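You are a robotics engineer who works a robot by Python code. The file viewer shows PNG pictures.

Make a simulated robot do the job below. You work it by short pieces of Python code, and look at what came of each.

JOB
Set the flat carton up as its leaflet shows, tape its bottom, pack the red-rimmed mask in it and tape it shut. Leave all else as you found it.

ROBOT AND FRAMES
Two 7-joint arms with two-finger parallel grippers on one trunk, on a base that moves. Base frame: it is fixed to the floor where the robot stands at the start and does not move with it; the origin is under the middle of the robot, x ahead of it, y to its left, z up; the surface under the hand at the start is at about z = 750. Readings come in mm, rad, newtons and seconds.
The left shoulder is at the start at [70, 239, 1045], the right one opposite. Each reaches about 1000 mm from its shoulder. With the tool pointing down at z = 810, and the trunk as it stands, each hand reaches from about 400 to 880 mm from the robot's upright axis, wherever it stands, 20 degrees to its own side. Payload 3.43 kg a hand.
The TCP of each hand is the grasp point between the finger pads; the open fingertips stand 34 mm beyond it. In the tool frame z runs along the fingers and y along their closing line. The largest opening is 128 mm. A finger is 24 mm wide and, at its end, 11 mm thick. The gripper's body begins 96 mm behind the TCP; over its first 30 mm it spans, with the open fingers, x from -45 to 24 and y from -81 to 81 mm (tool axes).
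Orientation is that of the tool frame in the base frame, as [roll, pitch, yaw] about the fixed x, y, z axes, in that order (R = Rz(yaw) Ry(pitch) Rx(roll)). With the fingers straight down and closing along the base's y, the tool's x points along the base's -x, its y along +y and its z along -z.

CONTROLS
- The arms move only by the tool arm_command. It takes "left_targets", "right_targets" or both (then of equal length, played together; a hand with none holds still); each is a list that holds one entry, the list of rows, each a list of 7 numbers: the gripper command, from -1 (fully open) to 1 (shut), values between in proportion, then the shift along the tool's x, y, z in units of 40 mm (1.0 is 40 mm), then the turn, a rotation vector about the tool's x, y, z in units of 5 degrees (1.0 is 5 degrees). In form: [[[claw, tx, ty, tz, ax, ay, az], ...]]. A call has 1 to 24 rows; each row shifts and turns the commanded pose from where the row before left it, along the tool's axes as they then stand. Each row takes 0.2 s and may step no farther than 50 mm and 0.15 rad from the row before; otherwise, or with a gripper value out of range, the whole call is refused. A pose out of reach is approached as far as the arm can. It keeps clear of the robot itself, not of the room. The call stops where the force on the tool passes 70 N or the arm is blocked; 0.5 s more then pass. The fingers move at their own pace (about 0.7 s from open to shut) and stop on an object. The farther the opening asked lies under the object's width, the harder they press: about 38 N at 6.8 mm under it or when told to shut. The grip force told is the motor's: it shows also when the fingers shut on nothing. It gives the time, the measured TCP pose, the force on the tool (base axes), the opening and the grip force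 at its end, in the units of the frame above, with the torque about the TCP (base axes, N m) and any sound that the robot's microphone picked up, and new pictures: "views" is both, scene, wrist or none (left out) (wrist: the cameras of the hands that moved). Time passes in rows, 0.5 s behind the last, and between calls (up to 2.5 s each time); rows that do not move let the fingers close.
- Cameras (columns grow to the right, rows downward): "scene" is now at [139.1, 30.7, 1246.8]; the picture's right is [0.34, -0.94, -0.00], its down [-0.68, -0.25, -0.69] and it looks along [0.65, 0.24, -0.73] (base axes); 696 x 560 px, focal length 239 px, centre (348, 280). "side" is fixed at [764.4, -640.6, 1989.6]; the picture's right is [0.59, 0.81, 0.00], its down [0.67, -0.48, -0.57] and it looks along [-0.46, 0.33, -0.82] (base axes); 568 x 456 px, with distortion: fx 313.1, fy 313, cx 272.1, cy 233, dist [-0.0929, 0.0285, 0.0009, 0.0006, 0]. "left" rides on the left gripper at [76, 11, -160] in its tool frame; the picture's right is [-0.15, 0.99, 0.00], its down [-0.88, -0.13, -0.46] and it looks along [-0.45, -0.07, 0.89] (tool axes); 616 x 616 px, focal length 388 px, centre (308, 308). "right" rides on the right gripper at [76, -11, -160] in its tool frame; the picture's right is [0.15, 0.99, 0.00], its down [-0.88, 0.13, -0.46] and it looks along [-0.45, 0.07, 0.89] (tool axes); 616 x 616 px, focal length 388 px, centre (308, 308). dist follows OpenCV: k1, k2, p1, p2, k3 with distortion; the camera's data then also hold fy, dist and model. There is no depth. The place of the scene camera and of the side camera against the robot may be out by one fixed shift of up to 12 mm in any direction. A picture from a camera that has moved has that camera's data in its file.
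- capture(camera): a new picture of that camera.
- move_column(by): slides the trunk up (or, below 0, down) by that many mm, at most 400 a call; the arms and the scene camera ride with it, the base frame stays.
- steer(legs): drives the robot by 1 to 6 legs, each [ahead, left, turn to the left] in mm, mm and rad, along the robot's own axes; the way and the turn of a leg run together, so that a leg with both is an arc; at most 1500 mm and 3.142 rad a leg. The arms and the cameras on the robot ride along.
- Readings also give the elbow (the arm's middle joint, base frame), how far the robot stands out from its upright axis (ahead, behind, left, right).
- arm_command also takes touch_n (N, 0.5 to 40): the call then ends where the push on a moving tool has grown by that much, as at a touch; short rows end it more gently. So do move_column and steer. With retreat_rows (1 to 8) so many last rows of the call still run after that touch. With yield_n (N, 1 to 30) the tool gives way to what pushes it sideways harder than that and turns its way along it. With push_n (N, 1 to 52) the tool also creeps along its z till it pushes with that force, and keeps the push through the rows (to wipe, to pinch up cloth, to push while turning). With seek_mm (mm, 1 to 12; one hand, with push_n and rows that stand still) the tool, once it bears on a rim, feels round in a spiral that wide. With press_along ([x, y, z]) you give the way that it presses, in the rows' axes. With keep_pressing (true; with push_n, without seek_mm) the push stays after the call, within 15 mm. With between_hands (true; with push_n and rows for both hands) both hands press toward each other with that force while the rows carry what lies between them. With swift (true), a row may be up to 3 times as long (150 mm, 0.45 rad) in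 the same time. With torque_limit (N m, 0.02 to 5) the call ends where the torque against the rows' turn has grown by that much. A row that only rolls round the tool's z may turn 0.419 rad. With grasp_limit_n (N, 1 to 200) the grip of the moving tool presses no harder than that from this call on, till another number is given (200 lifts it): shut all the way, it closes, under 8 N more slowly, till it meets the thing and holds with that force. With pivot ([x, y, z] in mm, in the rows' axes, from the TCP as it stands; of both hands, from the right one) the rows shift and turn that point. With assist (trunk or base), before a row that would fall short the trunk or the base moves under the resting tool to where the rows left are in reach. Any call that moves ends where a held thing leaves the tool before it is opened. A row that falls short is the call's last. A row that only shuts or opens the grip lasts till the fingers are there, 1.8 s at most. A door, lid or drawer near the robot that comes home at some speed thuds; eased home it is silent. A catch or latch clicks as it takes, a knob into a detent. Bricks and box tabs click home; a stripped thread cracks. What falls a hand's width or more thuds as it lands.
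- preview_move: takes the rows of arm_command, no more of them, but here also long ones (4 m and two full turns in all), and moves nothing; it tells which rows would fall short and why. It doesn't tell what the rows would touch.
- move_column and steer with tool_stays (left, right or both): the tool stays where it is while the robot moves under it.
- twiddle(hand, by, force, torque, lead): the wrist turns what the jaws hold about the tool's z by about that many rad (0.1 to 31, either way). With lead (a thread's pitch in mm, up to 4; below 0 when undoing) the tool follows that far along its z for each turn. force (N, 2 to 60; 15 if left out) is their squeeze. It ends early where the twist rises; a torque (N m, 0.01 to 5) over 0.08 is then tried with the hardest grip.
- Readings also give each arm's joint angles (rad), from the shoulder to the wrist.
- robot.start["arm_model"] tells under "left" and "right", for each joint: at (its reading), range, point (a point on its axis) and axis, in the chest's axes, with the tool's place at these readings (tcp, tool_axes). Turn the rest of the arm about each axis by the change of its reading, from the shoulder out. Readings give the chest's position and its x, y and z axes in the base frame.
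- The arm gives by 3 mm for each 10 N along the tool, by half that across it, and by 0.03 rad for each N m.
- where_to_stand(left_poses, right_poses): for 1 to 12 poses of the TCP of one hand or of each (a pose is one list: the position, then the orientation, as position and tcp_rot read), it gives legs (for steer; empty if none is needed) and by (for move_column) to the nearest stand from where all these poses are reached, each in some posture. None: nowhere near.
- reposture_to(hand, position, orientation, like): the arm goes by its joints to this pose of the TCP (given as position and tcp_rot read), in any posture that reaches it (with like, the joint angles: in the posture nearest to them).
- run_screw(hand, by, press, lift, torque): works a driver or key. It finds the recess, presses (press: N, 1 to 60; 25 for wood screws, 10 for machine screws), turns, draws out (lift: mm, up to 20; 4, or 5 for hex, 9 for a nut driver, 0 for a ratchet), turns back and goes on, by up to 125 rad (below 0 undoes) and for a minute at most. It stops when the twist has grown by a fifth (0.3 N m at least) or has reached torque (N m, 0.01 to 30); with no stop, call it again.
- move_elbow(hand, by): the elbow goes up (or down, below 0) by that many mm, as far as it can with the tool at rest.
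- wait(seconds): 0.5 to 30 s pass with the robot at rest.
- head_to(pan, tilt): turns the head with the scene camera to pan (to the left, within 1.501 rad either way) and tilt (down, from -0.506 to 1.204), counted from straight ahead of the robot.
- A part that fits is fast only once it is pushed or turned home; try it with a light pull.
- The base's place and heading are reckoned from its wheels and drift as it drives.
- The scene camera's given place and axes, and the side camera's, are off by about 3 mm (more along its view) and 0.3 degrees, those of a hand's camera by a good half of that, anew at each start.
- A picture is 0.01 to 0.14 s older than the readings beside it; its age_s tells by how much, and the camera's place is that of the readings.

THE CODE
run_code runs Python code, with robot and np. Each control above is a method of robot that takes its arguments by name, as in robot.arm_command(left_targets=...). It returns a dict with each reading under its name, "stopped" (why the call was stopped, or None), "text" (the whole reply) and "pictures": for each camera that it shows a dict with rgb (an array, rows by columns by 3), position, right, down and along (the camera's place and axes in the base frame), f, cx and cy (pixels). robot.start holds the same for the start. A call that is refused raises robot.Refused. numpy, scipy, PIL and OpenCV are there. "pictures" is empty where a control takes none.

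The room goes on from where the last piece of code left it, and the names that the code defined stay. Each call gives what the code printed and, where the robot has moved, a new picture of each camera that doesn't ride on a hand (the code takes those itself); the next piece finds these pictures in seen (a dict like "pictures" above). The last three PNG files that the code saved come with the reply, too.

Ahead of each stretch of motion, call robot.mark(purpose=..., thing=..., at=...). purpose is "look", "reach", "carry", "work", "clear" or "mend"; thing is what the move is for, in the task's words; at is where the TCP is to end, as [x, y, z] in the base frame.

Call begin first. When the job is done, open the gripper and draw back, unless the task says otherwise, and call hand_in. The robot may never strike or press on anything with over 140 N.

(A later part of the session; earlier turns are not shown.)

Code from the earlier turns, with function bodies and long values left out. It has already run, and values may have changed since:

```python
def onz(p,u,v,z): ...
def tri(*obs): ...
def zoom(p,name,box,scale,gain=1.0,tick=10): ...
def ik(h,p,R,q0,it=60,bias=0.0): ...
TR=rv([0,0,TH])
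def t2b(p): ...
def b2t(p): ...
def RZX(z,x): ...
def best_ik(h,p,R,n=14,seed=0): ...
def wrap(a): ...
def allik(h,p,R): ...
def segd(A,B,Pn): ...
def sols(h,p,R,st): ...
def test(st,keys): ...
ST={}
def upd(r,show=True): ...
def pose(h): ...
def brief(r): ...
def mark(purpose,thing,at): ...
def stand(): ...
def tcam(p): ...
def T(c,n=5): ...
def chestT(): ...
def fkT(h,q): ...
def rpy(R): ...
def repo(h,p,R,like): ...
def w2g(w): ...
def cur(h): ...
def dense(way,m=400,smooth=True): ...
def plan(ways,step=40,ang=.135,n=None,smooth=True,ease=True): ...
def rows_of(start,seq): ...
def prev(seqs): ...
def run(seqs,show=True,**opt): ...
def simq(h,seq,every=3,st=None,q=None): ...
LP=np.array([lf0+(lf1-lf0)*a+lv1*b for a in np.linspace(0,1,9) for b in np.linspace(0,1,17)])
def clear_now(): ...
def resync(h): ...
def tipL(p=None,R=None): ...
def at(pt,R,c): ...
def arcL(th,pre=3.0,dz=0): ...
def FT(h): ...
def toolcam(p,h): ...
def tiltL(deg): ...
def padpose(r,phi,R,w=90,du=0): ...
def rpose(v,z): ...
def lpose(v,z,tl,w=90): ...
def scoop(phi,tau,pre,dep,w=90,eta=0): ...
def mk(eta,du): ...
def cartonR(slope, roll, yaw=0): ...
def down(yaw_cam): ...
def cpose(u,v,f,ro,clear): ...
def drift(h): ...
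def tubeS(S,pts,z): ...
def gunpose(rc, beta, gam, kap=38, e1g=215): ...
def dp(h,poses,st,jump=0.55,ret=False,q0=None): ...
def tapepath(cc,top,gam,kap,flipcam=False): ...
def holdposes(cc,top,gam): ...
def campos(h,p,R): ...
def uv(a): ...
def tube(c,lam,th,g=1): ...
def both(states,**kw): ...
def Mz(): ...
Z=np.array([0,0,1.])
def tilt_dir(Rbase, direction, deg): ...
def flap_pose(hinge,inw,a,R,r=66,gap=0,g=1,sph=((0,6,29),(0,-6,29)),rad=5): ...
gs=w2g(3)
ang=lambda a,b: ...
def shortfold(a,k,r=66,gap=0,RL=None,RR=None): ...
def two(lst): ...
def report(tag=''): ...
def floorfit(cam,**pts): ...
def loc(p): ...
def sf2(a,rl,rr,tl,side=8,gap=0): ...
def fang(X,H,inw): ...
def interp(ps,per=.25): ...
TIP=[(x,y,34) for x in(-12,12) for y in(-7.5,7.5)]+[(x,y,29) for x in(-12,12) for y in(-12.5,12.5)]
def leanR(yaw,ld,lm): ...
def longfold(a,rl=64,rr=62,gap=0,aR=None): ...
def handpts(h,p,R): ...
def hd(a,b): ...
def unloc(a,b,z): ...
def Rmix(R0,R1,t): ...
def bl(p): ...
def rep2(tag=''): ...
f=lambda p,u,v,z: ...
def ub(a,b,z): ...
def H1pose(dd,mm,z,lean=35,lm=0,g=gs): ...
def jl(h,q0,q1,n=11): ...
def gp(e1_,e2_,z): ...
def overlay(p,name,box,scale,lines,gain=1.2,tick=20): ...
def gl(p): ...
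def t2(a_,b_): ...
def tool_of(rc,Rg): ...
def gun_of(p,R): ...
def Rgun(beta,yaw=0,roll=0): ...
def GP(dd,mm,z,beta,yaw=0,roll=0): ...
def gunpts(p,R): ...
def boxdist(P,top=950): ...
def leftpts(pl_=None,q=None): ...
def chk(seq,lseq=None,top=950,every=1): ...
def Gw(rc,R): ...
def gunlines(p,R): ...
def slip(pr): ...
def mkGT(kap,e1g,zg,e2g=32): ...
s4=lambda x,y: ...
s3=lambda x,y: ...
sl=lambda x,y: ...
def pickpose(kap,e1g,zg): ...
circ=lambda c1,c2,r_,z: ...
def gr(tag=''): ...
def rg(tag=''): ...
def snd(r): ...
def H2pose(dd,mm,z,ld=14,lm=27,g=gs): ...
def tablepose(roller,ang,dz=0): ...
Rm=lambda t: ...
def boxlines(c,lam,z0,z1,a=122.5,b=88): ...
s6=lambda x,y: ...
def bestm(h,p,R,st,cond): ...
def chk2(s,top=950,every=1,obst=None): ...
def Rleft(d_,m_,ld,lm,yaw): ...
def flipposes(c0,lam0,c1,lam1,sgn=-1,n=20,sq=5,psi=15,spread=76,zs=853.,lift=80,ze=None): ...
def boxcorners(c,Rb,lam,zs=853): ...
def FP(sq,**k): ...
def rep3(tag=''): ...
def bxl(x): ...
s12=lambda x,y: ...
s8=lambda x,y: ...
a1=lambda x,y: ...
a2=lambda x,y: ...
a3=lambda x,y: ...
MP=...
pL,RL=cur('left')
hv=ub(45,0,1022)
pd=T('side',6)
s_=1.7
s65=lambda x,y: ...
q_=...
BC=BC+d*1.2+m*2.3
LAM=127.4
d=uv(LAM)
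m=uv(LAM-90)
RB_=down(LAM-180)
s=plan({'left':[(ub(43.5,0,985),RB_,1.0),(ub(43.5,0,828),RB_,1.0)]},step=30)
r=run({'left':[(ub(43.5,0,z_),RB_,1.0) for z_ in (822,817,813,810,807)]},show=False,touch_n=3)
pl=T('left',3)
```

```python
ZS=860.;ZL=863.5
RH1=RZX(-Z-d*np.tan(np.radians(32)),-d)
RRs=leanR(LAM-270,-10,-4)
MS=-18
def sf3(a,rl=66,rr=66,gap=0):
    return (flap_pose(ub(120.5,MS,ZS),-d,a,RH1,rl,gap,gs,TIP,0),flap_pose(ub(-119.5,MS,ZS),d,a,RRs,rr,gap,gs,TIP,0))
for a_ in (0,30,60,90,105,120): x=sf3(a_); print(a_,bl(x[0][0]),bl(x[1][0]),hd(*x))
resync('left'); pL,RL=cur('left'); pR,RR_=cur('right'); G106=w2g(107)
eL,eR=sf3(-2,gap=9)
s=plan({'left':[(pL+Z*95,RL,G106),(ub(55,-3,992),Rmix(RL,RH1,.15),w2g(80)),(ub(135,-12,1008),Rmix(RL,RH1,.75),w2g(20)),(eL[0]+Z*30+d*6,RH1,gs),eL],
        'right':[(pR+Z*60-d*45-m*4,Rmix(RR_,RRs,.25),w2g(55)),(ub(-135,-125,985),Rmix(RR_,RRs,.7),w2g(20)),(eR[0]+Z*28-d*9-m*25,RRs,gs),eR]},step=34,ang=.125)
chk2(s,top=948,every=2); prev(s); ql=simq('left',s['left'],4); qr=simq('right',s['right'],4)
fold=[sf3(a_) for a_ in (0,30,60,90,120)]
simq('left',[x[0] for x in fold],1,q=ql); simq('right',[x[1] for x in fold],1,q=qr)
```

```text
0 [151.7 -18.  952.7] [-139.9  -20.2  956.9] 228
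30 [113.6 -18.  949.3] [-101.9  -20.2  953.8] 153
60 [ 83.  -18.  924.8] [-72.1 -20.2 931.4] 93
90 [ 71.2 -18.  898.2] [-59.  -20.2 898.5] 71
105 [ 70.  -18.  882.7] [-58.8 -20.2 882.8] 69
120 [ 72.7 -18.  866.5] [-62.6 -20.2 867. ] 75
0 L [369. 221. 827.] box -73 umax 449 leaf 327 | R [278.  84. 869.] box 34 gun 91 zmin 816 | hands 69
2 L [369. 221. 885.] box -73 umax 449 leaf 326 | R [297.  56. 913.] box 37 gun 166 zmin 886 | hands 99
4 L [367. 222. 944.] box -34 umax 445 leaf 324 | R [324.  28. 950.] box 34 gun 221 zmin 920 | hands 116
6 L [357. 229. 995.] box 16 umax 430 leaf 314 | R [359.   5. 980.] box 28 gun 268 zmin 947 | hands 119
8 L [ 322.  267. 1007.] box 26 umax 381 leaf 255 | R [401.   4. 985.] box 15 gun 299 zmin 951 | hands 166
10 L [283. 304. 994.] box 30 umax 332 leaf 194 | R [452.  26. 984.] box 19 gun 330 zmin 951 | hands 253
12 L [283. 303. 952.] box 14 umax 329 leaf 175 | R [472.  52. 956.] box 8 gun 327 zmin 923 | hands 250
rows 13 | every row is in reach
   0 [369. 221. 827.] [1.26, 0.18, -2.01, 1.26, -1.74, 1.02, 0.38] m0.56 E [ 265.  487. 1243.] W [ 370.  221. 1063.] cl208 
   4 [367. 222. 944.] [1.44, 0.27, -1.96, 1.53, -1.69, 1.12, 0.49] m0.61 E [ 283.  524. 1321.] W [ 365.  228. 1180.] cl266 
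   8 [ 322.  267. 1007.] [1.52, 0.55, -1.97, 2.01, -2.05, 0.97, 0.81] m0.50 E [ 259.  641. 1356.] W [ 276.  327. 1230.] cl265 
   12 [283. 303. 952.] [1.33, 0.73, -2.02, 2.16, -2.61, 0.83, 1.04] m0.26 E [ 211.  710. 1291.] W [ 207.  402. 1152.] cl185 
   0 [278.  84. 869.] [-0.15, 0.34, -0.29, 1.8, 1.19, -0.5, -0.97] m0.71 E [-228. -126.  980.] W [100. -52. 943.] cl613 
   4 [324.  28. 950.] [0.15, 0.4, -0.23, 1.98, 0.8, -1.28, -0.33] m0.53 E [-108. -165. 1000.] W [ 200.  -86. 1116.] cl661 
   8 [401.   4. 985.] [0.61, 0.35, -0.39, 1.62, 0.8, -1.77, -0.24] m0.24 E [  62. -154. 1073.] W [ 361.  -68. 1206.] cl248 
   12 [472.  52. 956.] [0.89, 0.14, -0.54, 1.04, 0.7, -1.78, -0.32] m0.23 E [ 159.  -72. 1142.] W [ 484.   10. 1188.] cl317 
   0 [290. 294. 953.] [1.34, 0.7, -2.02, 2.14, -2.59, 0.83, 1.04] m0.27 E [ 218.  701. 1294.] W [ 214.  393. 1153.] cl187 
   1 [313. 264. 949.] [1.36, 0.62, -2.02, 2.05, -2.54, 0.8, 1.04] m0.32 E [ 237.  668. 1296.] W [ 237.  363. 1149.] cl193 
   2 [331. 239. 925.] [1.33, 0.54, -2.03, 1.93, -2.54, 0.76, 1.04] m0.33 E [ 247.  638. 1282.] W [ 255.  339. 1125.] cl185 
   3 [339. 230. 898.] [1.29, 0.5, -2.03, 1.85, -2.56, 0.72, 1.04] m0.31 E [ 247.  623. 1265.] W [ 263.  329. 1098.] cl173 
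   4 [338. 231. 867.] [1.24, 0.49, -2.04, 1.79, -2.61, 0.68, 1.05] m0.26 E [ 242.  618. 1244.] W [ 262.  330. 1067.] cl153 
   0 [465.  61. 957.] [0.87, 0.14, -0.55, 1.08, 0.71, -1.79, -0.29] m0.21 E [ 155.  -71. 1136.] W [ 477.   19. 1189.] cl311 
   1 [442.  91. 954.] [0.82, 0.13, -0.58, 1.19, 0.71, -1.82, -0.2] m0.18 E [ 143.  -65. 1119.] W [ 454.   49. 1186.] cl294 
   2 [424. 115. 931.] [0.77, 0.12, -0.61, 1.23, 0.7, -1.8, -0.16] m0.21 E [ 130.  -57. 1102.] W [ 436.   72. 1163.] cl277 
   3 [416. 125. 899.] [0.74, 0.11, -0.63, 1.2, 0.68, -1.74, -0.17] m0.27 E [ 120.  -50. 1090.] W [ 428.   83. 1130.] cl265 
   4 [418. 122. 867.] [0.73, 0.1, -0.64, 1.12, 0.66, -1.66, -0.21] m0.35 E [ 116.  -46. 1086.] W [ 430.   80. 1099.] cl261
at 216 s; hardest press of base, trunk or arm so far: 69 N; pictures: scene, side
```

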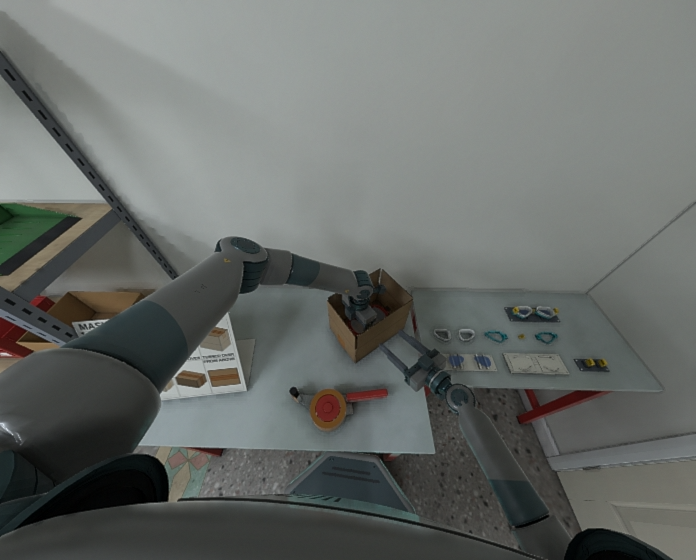

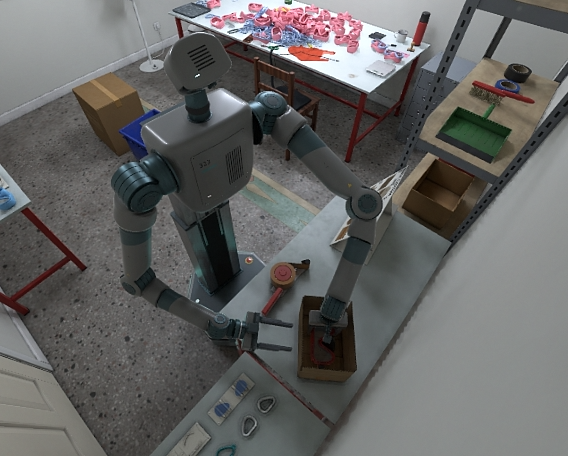

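```python
RH1=RZX(-Z-d*np.tan(np.radians(30)),-d); RRs=leanR(LAM-270,-10,-10)
def sf3(a,rl=66,rr=66,gap=0):
    return (flap_pose(ub(120.2,-5,ZS),-d,a,RH1,rl,gap,gs,TIP,0),flap_pose(ub(-119.5,-15,ZS),d,a,RRs,rr,gap,gs,TIP,0))
eL,eR=sf3(-2,gap=9)
mark('clear','red-rimmed mask',pL+Z*180)
r=run({'left':[(pL,RL,G106)]},show=False,grasp_limit_n=200); print(ST['left_gripper_width'],FT('left'))
s=plan({'left':[(pL+Z*95,RL,G106),(ub(52,-1,994),Rmix(RL,RH1,.15),w2g(85)),(ub(140,-4,1010),Rmix(RL,RH1,.75),w2g(20)),(eL[0]+Z*32+d*8,RH1,gs),eL],
        'right':[(pR+Z*60-d*45-m*6,Rmix(RR_,RRs,.25),w2g(55)),(ub(-140,-130,988),Rmix(RR_,RRs,.7),w2g(20)),(eR[0]+Z*30-d*12-m*25,RRs,gs),eR]},step=30,ang=.12)
chk2(s,top=948,every=2); prev(s)
mark('reach','short top flaps of the carton',eL[0])
r=run(s); clear_now()
pl=T('left',3); zoom(pl,'l.png',(0,0,616,460),1.5,1.5,50); pr=T('right',3); zoom(pr,'r.png',(0,0,616,460),1.5,1.4,50)
pd=T('side',6); zoom(pd,'s2.png',(270,250,400,395),6.5,1.5,10)
```

```text
107.2 [ 0.4 -0.5  0.1]
0 L [369. 221. 827.] box -73 umax 449 leaf 327 | R [278.  84. 868.] box 35 gun 89 zmin 814 | hands 69
2 L [369. 221. 886.] box -73 umax 449 leaf 326 | R [296.  54. 913.] box 39 gun 165 zmin 887 | hands 99
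4 L [368. 221. 945.] box -34 umax 446 leaf 324 | R [323.  24. 953.] box 37 gun 224 zmin 923 | hands 124
6 L [361. 228. 997.] box 18 umax 434 leaf 317 | R [360.  -2. 984.] box 34 gun 275 zmin 951 | hands 129
8 L [ 325.  272. 1009.] box 28 umax 387 leaf 253 | R [408.  -0. 988.] box 21 gun 308 zmin 954 | hands 175
10 L [291. 313. 995.] box 32 umax 341 leaf 189 | R [458.  26. 986.] box 22 gun 336 zmin 952 | hands 254
12 L [294. 310. 952.] box 14 umax 342 leaf 171 | R [472.  52. 956.] box 8 gun 328 zmin 922 | hands 242
rows 13 | every row is in reach
t 220.5 stopped: None
  left [293.5 308.5 950.7] z [0.31, -0.39, -0.87] x [0.52, -0.69, 0.5] F [ 0.1 -0.2 -0.1] T [-0.0, -0.05, 0.01] w 3.7 g 0.0 
     q [1.28, 0.73, -1.93, 2.14, -2.52, 0.89, 0.93] E [ 207.  721. 1280.]
  right [473.2  51.9 957.9] z [0.04, 0.24, -0.97] x [-0.79, -0.59, -0.18] F [-0.4 -0.   0.7] T [-0.02, -0.01, 0.03] w 4.1 g 0.1 
     q [0.85, 0.22, -0.58, 1.18, 0.8, -1.72, -0.26] E [ 139. -101. 1127.]
   left joints allow a turn about the tool's z of: [4.538, -3.491] | right joints allow a turn about the tool's z of: [3.84, -2.793] | hardest press of base, trunk or arm so far: 69 N | stops so far: 1
   err left [-0.2 -1.5 -1.7] [0.005, -0.004, -0.0]
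   err right [1.4 0.1 2.2] [0.001, -0.004, 0.001]
leaflet clearance left 222.0 182.0
at 221 s; hardest press of base, trunk or arm so far: 69 N; pictures: scene, side, l.png, r.png, s2.png
```

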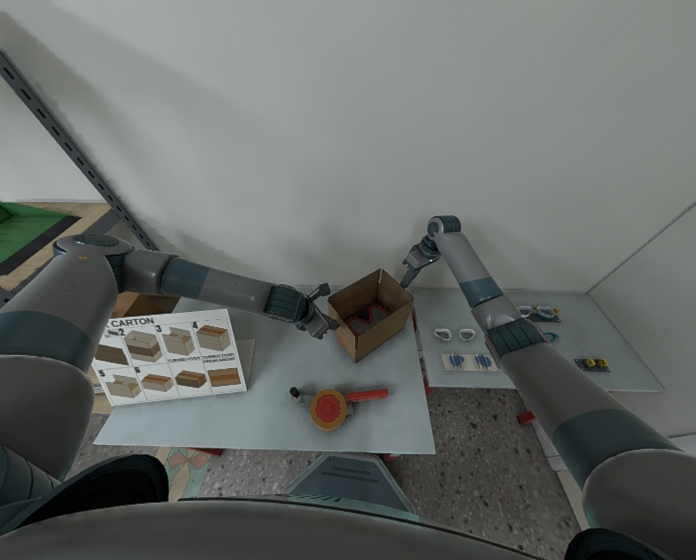

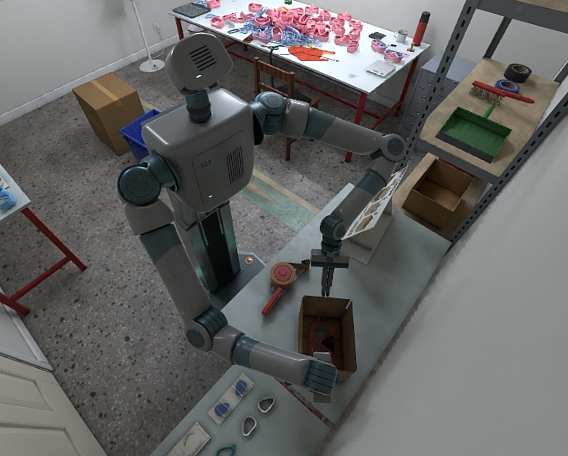

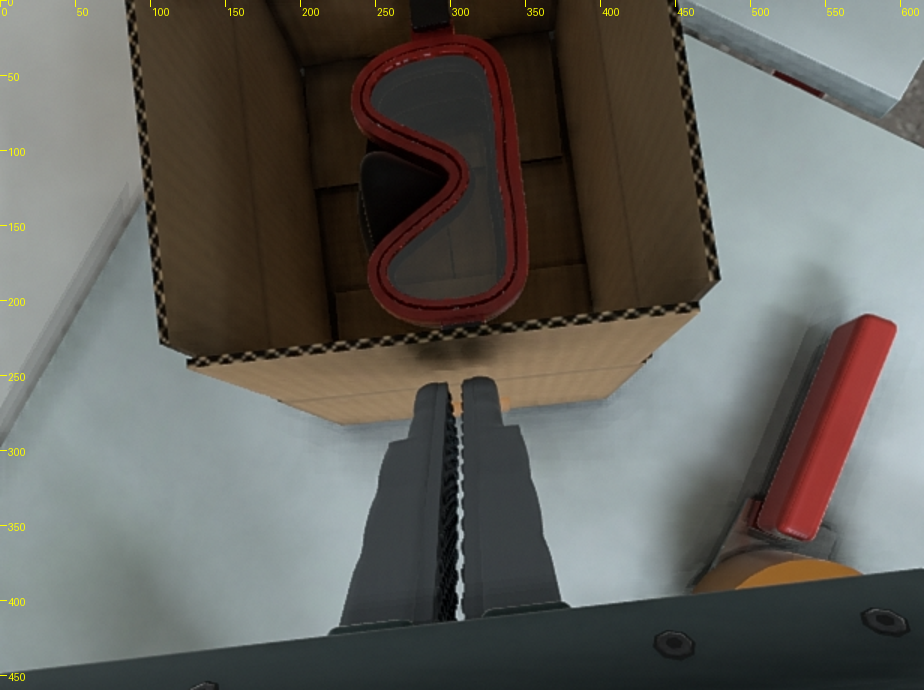

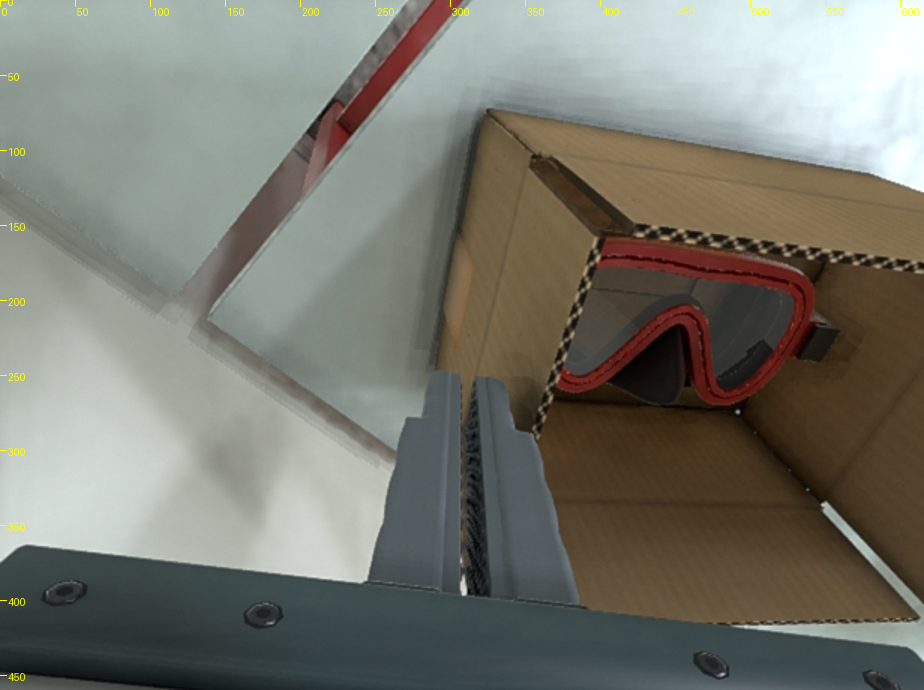

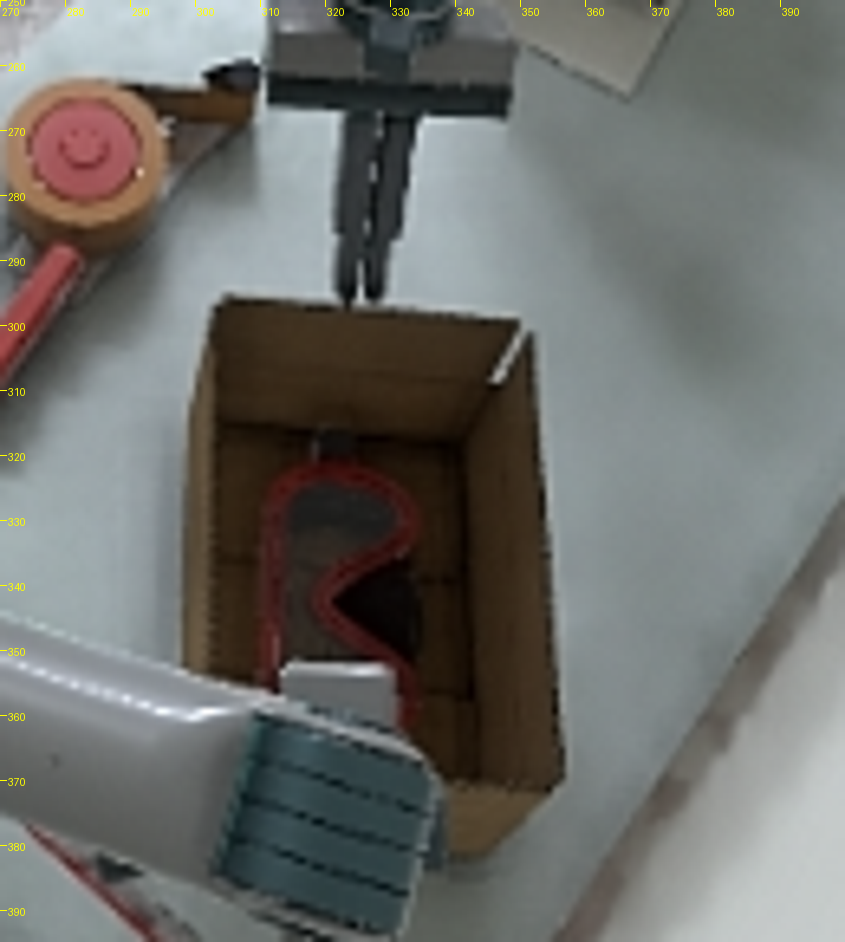

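```python
a5=lambda x,y:(x/1.5,y/1.5)
for nm,q1,q2 in [('notch',(459,181),(689,313)),('lobe +d',(378,273),(724,397)),('lobe -d',(362,98),(570,386)),('nose tip',(375,165),(672,395))]:
    X,e_=tri((pl,*a5(*q1)),(pr,*a5(*q2))); print(nm,bl(X),np.round(e_,1))
print('+d flap',[bl(onz(pl,*a5(x,y),944.5)).tolist() for x,y in[(189,363),(698,305)]],'-d flap',[bl(onz(pr,*a5(x,y),944.5)).tolist() for x,y in[(598,238),(537,432)]])
print('near',[bl(onz(pl,*a5(x,y),948)).tolist() for x,y in[(715,278),(676,10)]],[bl(onz(pr,*a5(x,y),948)).tolist() for x,y in[(634,231),(920,267)]],'far',[bl(onz(pl,*a5(x,y),948)).tolist() for x,y in[(164,343),(132,5)]])
```

```text
notch [  1.8 -14.6 813.3] [1.6 1.6]
lobe +d [ 47.4  36.1 815.3] [2. 2.]
lobe -d [-54.6  34.7 814.9] [0.5 0.5]
nose tip [ -1.8  26.9 834.9] [2.5 2.5]
+d flap [[119.6, 81.8, 944.5], [125.1, -84.0, 944.5]] -d flap [[-120.3, -83.9, 944.5], [-121.6, -20.0, 944.5]]
near [[118.5, -89.0, 948.0], [32.1, -89.6, 948.0]] [[-112.5, -87.8, 948.0], [-20.1, -88.5, 948.0]] far [[112.8, 87.7, 948.0], [-4.4, 87.1, 948.0]]
at 221 s; hardest press of base, trunk or arm so far: 69 N; pictures: none, as the robot has not moved
```

```python
mark('work','short top flaps of the carton',sf3(100)[0][0])
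lst=[sf3(-2,gap=1)]+[sf3(a_,66-min(a_,60)/20,66-min(a_,60)/20) for a_ in (5,15,27,39,51,63,75,87,97,103)]
r=run(two(lst),show=False); snd(r); rep2()
pl=T('left',3); zoom(pl,'l.png',(0,0,616,460),1.5,1.5,50); pr=T('right',3); zoom(pr,'r.png',(0,0,616,460),1.5,1.4,50)
```

```text
left tip [ 53.8  -5.4 857.8] F(d,m,z) [ 1.3 -0.7  3.1] || right tip [-56.1 -13.6 857.7] F(d,m,z) [-3.6 -0.9  4.6]
at 223 s; hardest press of base, trunk or arm so far: 69 N; pictures: scene, side, l.png, r.png
```

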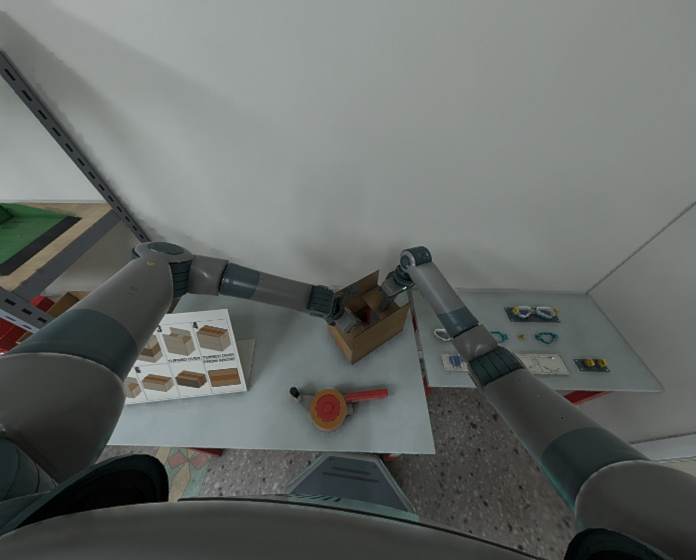

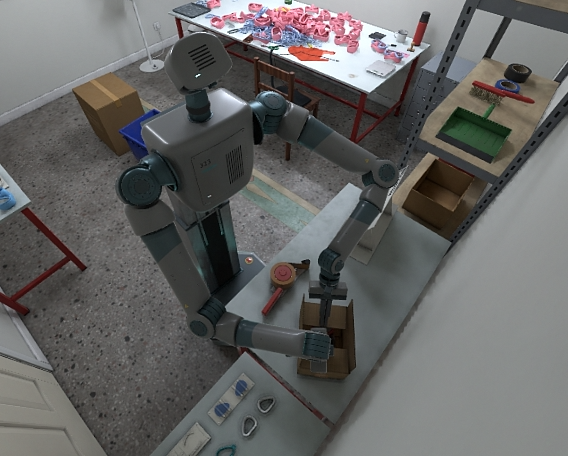

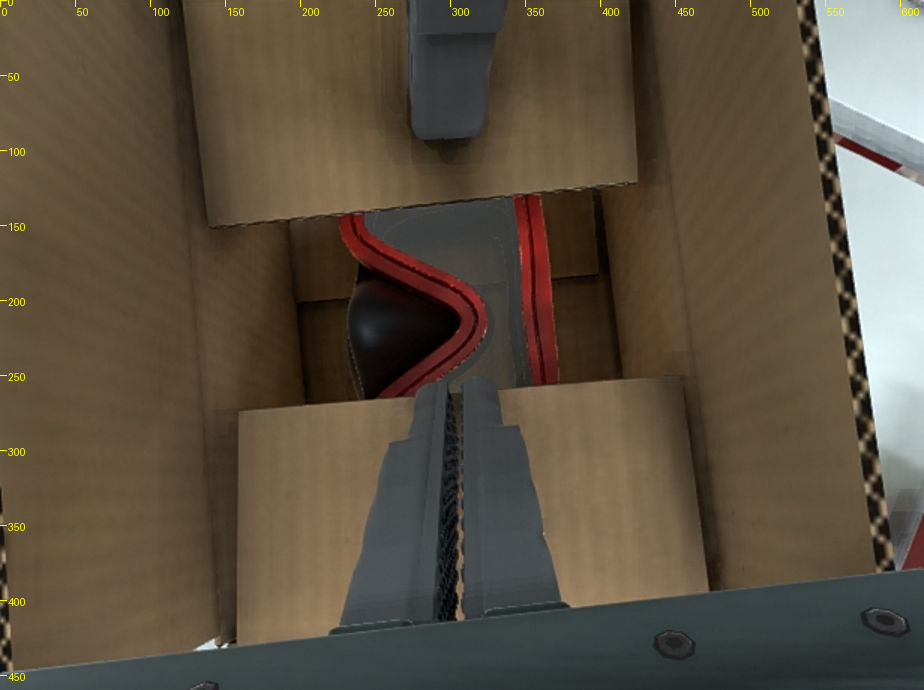

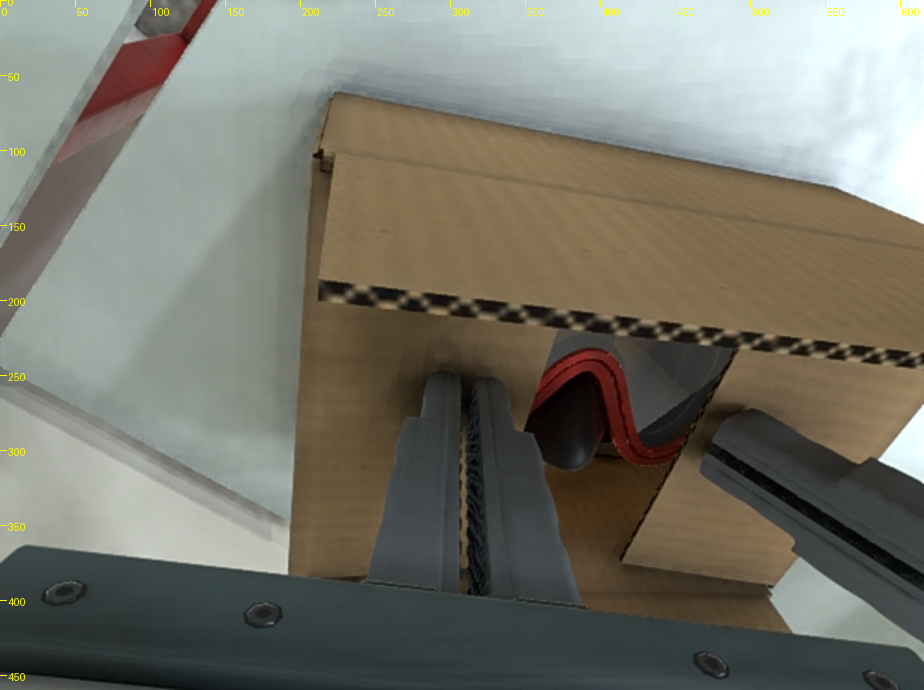

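```python
print('near bottom',[bl(onz(pr,*a5(x,y),750.5)).tolist() for x,y in[(335,92),(833,186)]],'near top',[bl(onz(pr,*a5(x,y),948)).tolist() for x,y in[(319,291),(920,360)]],'hinge -d',[bl(onz(pr,*a5(x,y),861)).tolist() for x,y in[(313,165),(289,575)]],'+d far corner',bl(onz(pr,*a5(770,587),861)))
lst=[sf3(a_,63,63) for a_ in (110,116,120,122)]
r=run(two(lst),show=False); snd(r); rep2()
pl=T('left',3); zoom(pl,'l.png',(0,0,616,460),1.5,1.5,50); pr=T('right',3); zoom(pr,'r.png',(0,0,616,460),1.5,1.4,50)
```

```text
near bottom [[-105.4, -91.9, 750.5], [134.0, -86.8, 750.5]] near top [[-101.3, -89.8, 948.0], [5.9, -87.6, 948.0]] hinge -d [[-107.3, -87.6, 861.0], [-116.8, 71.9, 861.0]] +d far corner [120.9  81.4 861. ]
 left tip [ 58.2  -6.1 839.3] F(d,m,z) [-1.5 -0.2  3.1] || right tip [-59.4 -14.5 841. ] F(d,m,z) [-1.3 -0.3  9.7]
at 224 s; hardest press of base, trunk or arm so far: 69 N; pictures: scene, side, l.png, r.png
```

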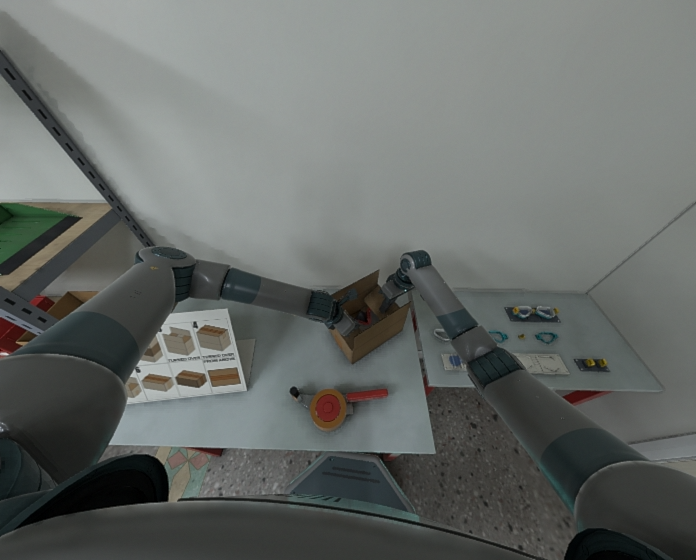

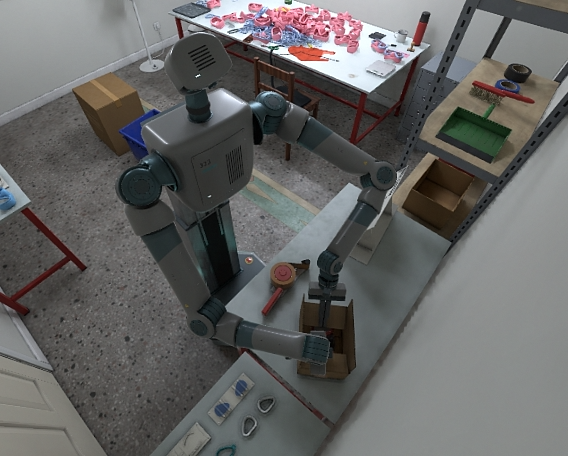

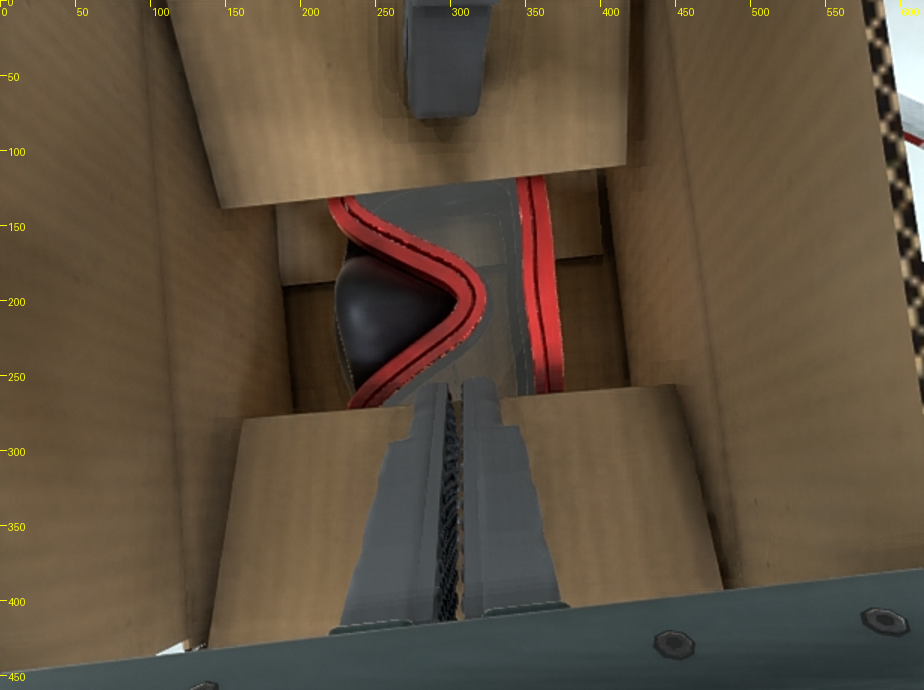

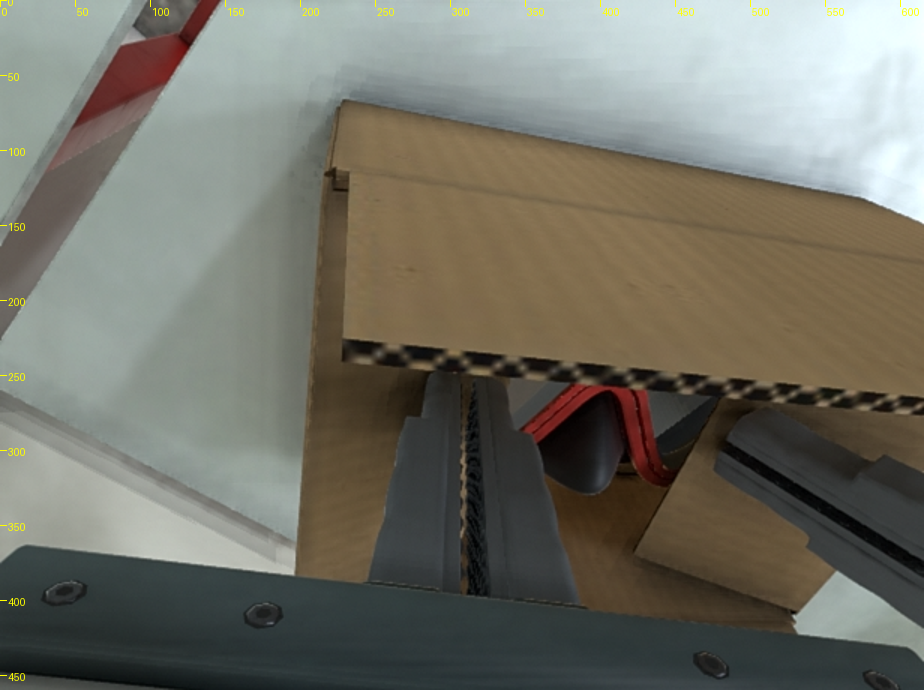

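```python
pL,RL=cur('left'); pR,RR_=cur('right')
BC=BC+d*8.5-m*1.0; LAM=126.2; d=uv(LAM); m=uv(LAM-90); print(BC)
RH1=RZX(-Z-d*np.tan(np.radians(30)),-d); RRv=leanR(LAM-270,0,-8); G110=w2g(110)
def Rhold(z): return (ub(0,-24,z)-RRv@np.array([0,0,34.]),RRv,G110)
DL=88
def lf(a,r_,gap=0): return flap_pose(ub(DL,84.5,ZL),-m,a,RH1,r_,gap,gs,TIP,0)
eL=lf(-2,75,9)
s=plan({'left':[(pL+Z*40+d*3,RL,gs),(ub(96,10,975),RH1,gs),(ub(105,70,1008),RH1,gs),(eL[0]+Z*28+m*5,RH1,gs),eL],
        'right':[(pR+Z*35,RR_,gs),(ub(-66,-22,950),Rmix(RR_,RRv,.3),gs),(ub(-25,-27,955),Rmix(RR_,RRv,.8),w2g(70)),Rhold(918)]},step=26,n=12)
s['left']+= [eL]*4; s['right']+=[Rhold(z_) for z_ in (908,890,872,859)]
for a_,b_ in zip(s['left'],s['right']): print(bl(a_[0]+a_[1][:,2]*34),bl(b_[0]+b_[1][:,2]*34),round((1-b_[2])*64),hd(a_,b_))
prev(s); ql=simq('left',s['left'],5); simq('right',s['right'],5)
for a_,r_ in ((0,75),(45,62),(90,62)): x=lf(a_,r_); print(bl(x[0]),hd(x,Rhold(858))); ql=simq('left',[x],1,q=ql)
```

```text
[390.2 190.5   0. ]
[ 49.6  -5.3 849.1] [-68.3 -12.1 840.8] 3 74
[ 51.7  -5.1 873.4] [-68.3 -12.1 854.6] 3 80
[ 56.5  -3.3 897.2] [-68.3 -12.1 868.4] 3 88
[ 65.    1.2 919.5] [-68.2 -12.5 882.1] 3 99
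[ 75.8   7.8 940.3] [-67.  -13.4 895.7] 3 110
[ 84.5  20.9 958.1] [-64.9 -14.8 909.1] 3 114
[ 86.9  41.4 970.9] [-57.8 -17.8 918.3] 17 109
[ 87.7  64.6 978.2] [-45.2 -19.7 920.3] 39 107
[ 88.1  88.7 976.4] [-32.4 -21.1 921.2] 57 93
[ 87.1 111.9 969.1] [-19.4 -22.5 921.2] 78 81
[ 86.7 115.4 947. ] [ -6.4 -23.6 919.4] 100 68
[ 86.8 111.9 935.4] [  0. -24. 918.] 110 58
[ 86.8 111.9 935.4] [  0. -24. 908.] 110 60
[ 86.8 111.9 935.4] [  0. -24. 890.] 110 60
[ 86.8 111.9 935.4] [  0. -24. 872.] 110 62
[ 86.8 111.9 935.4] [  0. -24. 859.] 110 63
rows 16 | every row is in reach
   0 [346. 241. 879.] [1.2, 0.53, -1.93, 1.79, -2.47, 0.75, 0.87] m0.39 E [ 233.  633. 1236.] W [ 275.  335. 1083.] cl149 
   5 [347. 285. 988.] [1.37, 0.69, -1.87, 2.01, -2.28, 0.84, 0.75] m0.50 E [ 225.  694. 1305.] W [ 277.  380. 1192.] cl206 
   10 [422. 342. 976.] [1.34, 0.76, -1.81, 1.79, -2.02, 0.73, 0.36] m0.72 E [ 209.  719. 1302.] W [ 352.  438. 1181.] cl179 
   15 [419. 340. 965.] [1.32, 0.75, -1.81, 1.78, -2.05, 0.72, 0.38] m0.73 E [ 208.  716. 1294.] W [ 349.  436. 1169.] cl170 
   0 [420. 120. 874.] [0.68, 0.14, -0.62, 1.23, 0.68, -1.61, -0.2] m0.40 E [ 100.  -63. 1072.] W [ 412.   63. 1103.] cl247 
   5 [415. 122. 942.] [0.72, 0.15, -0.61, 1.4, 0.68, -1.77, -0.1] m0.24 E [ 111.  -70. 1083.] W [ 403.   74. 1173.] cl258 
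   10 [371. 168. 953.] [0.67, 0.11, -0.71, 1.6, 0.54, -1.87, 0.08] m0.13 E [  97.  -47. 1066.] W [ 346.  147. 1187.] cl241 
   15 [367. 174. 893.] [0.61, 0.11, -0.75, 1.51, 0.49, -1.74, 0.05] m0.26 E [  77.  -42. 1049.] W [ 340.  154. 1126.] cl224 
[103.8 100.  965.8] 57
   0 [410. 333. 966.] [1.32, 0.75, -1.82, 1.81, -2.09, 0.73, 0.43] m0.70 E [ 210.  715. 1294.] W [ 340.  428. 1170.] cl173 
[103.8  50.9 944.9] 53
   0 [370. 304. 945.] [1.29, 0.7, -1.85, 1.89, -2.27, 0.76, 0.63] m0.60 E [ 215.  700. 1279.] W [ 300.  400. 1149.] cl167 
[103.8  22.5 901.9] 39
   0 [347. 287. 902.] [1.21, 0.65, -1.88, 1.87, -2.41, 0.74, 0.74] m0.45 E [ 215.  683. 1250.] W [ 277.  383. 1106.] cl144
at 224 s; hardest press of base, trunk or arm so far: 69 N; pictures: scene, side
```

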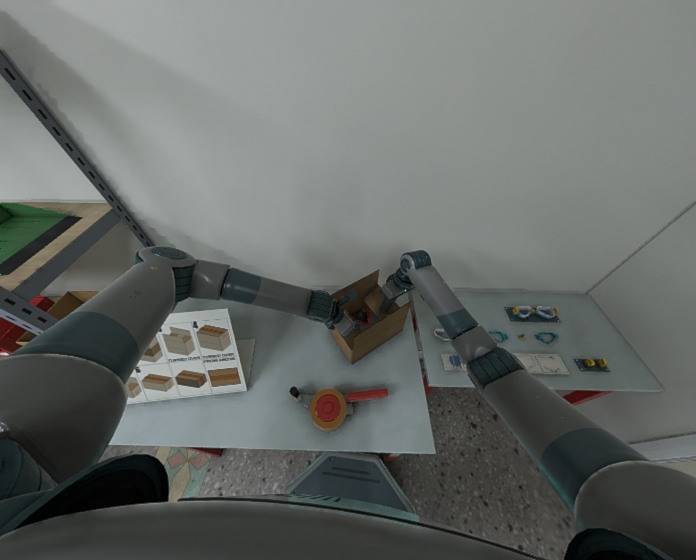

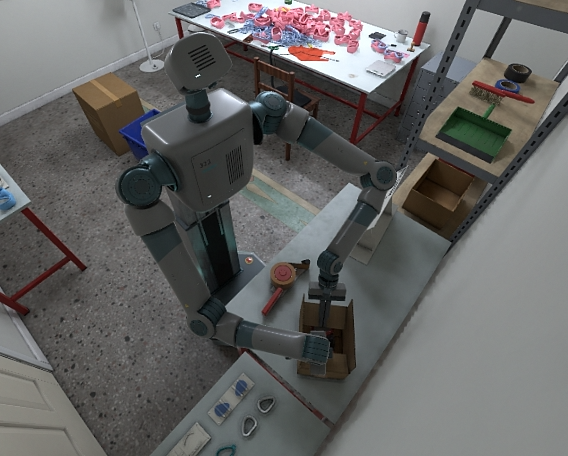

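```python
mark('reach','long top flaps of the carton',eL[0])
r=run({h:v[:12] for h,v in s.items()},show=False); snd(r); rep2(); print(ST['right_gripper_width'],ST['right_joint angles'])
pl=T('left',3); zoom(pl,'l.png',(0,0,616,460),1.5,1.5,50); pr=T('right',3); zoom(pr,'r.png',(0,0,616,460),1.5,1.4,50)
```

```text
left tip [ 89.  109.4 937.4] F(d,m,z) [ 0.1 -0.5  0.1] || right tip [ -0.3 -23.5 919.1] F(d,m,z) [-0.5 -0.6  0.4]
110.6 [0.672, 0.127, -0.752, 1.627, 0.56, -1.869, 0.12]
at 228 s; hardest press of base, trunk or arm so far: 69 N; pictures: scene, side, l.png, r.png
```

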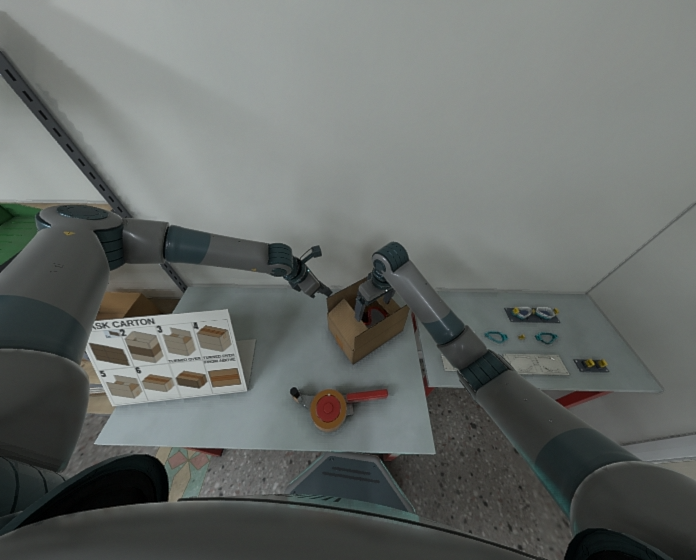

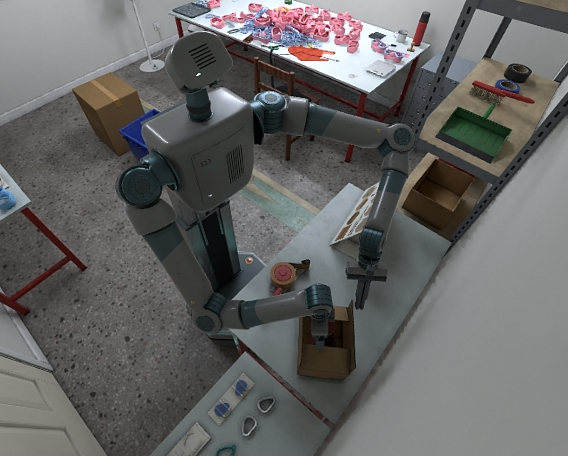

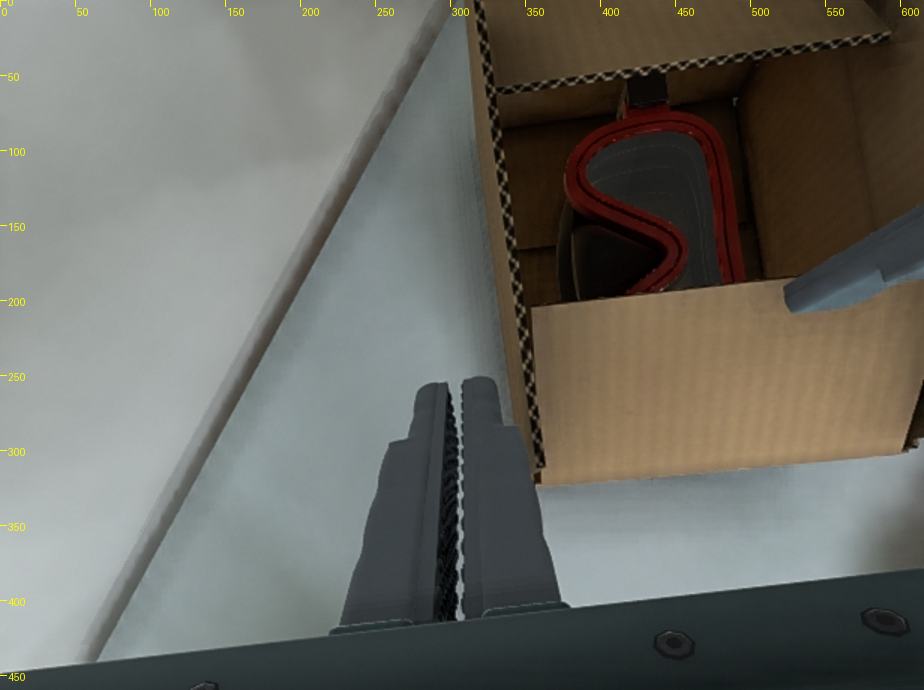

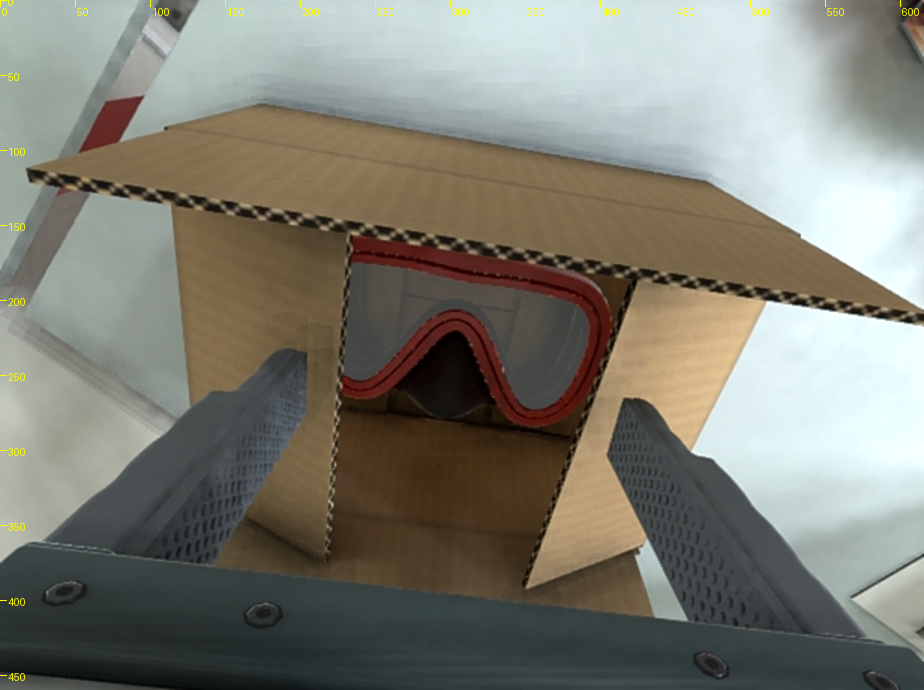

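```python
print('near top',[bl(onz(pr,*a5(x,y),948)).tolist() for x,y in[(27,176),(920,318)]],'near bottom',[bl(onz(pr,*a5(x,y),750.5)).tolist() for x,y in[(260,104),(708,181)]],'crease',[bl(onz(pr,*a5(x,y),863.5)).tolist() for x,y in[(165,128),(800,235)]])
print('far top',[bl(onz(pl,*a5(x,y),948)).tolist() for x,y in[(481,5),(540,466)]],'+d hinge',[bl(onz(pl,*a5(x,y),861)).tolist() for x,y in[(537,487),(905,453)]])
for z in (890,900,905): print(z,'tips',bl(onz(pr,*a5(343,380),z)),bl(onz(pr,*a5(590,400),z)),bl(onz(pl,*a5(700,62),z)),bl(onz(pl,*a5(660,291),z)))
```

```text
near top [[-113.5, -85.4, 948.0], [117.0, -85.6, 948.0]] near bottom [[-117.4, -87.1, 750.5], [123.5, -87.2, 750.5]] crease [[-116.9, -87.1, 863.5], [122.7, -86.8, 863.5]]
far top [[-49.0, 86.2, 948.0], [112.7, 87.3, 948.0]] +d hinge [[119.7, 84.8, 861.0], [125.4, -83.6, 861.0]]
890 tips [-46.  -10.4 890. ] [ 54.7 -17.4 890. ] [-55.1  -8.3 890. ] [ 42.7  22.9 890. ]
900 tips [-44.3 -15.9 900. ] [ 51.6 -22.5 900. ] [-48.2  -4.  900. ] [ 45.7  26.  900. ]
905 tips [-43.4 -18.6 905. ] [ 50.1 -25.1 905. ] [-44.7  -1.9 905. ] [ 47.2  27.5 905. ]
at 228 s; hardest press of base, trunk or arm so far: 69 N; pictures: none, as the robot has not moved
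```

```python
mark('work','short top flaps of the carton',Rhold(856)[0])
seq={'right':[Rhold(z_) for z_ in (906,892,878,866,858,856)],'left':[eL]*4+[lf(-2,75,5),lf(-1,75,1)]}
r=run(seq,show=False); snd(r); rep2(); print(ST['right_gripper_width'])
pl=T('left',3); zoom(pl,'l.png',(200,0,616,400),2,1.5,50); pr=T('right',3); zoom(pr,'r.png',(0,0,616,460),1.5,1.4,50)
```

```text
left tip [ 85.9 101.5 937.7] F(d,m,z) [0.1 0.9 0.8] || right tip [  0.1 -23.  859.9] F(d,m,z) [-1.   1.6  3.8]
110.1
at 230 s; hardest press of base, trunk or arm so far: 69 N; pictures: scene, side, l.png, r.png
```

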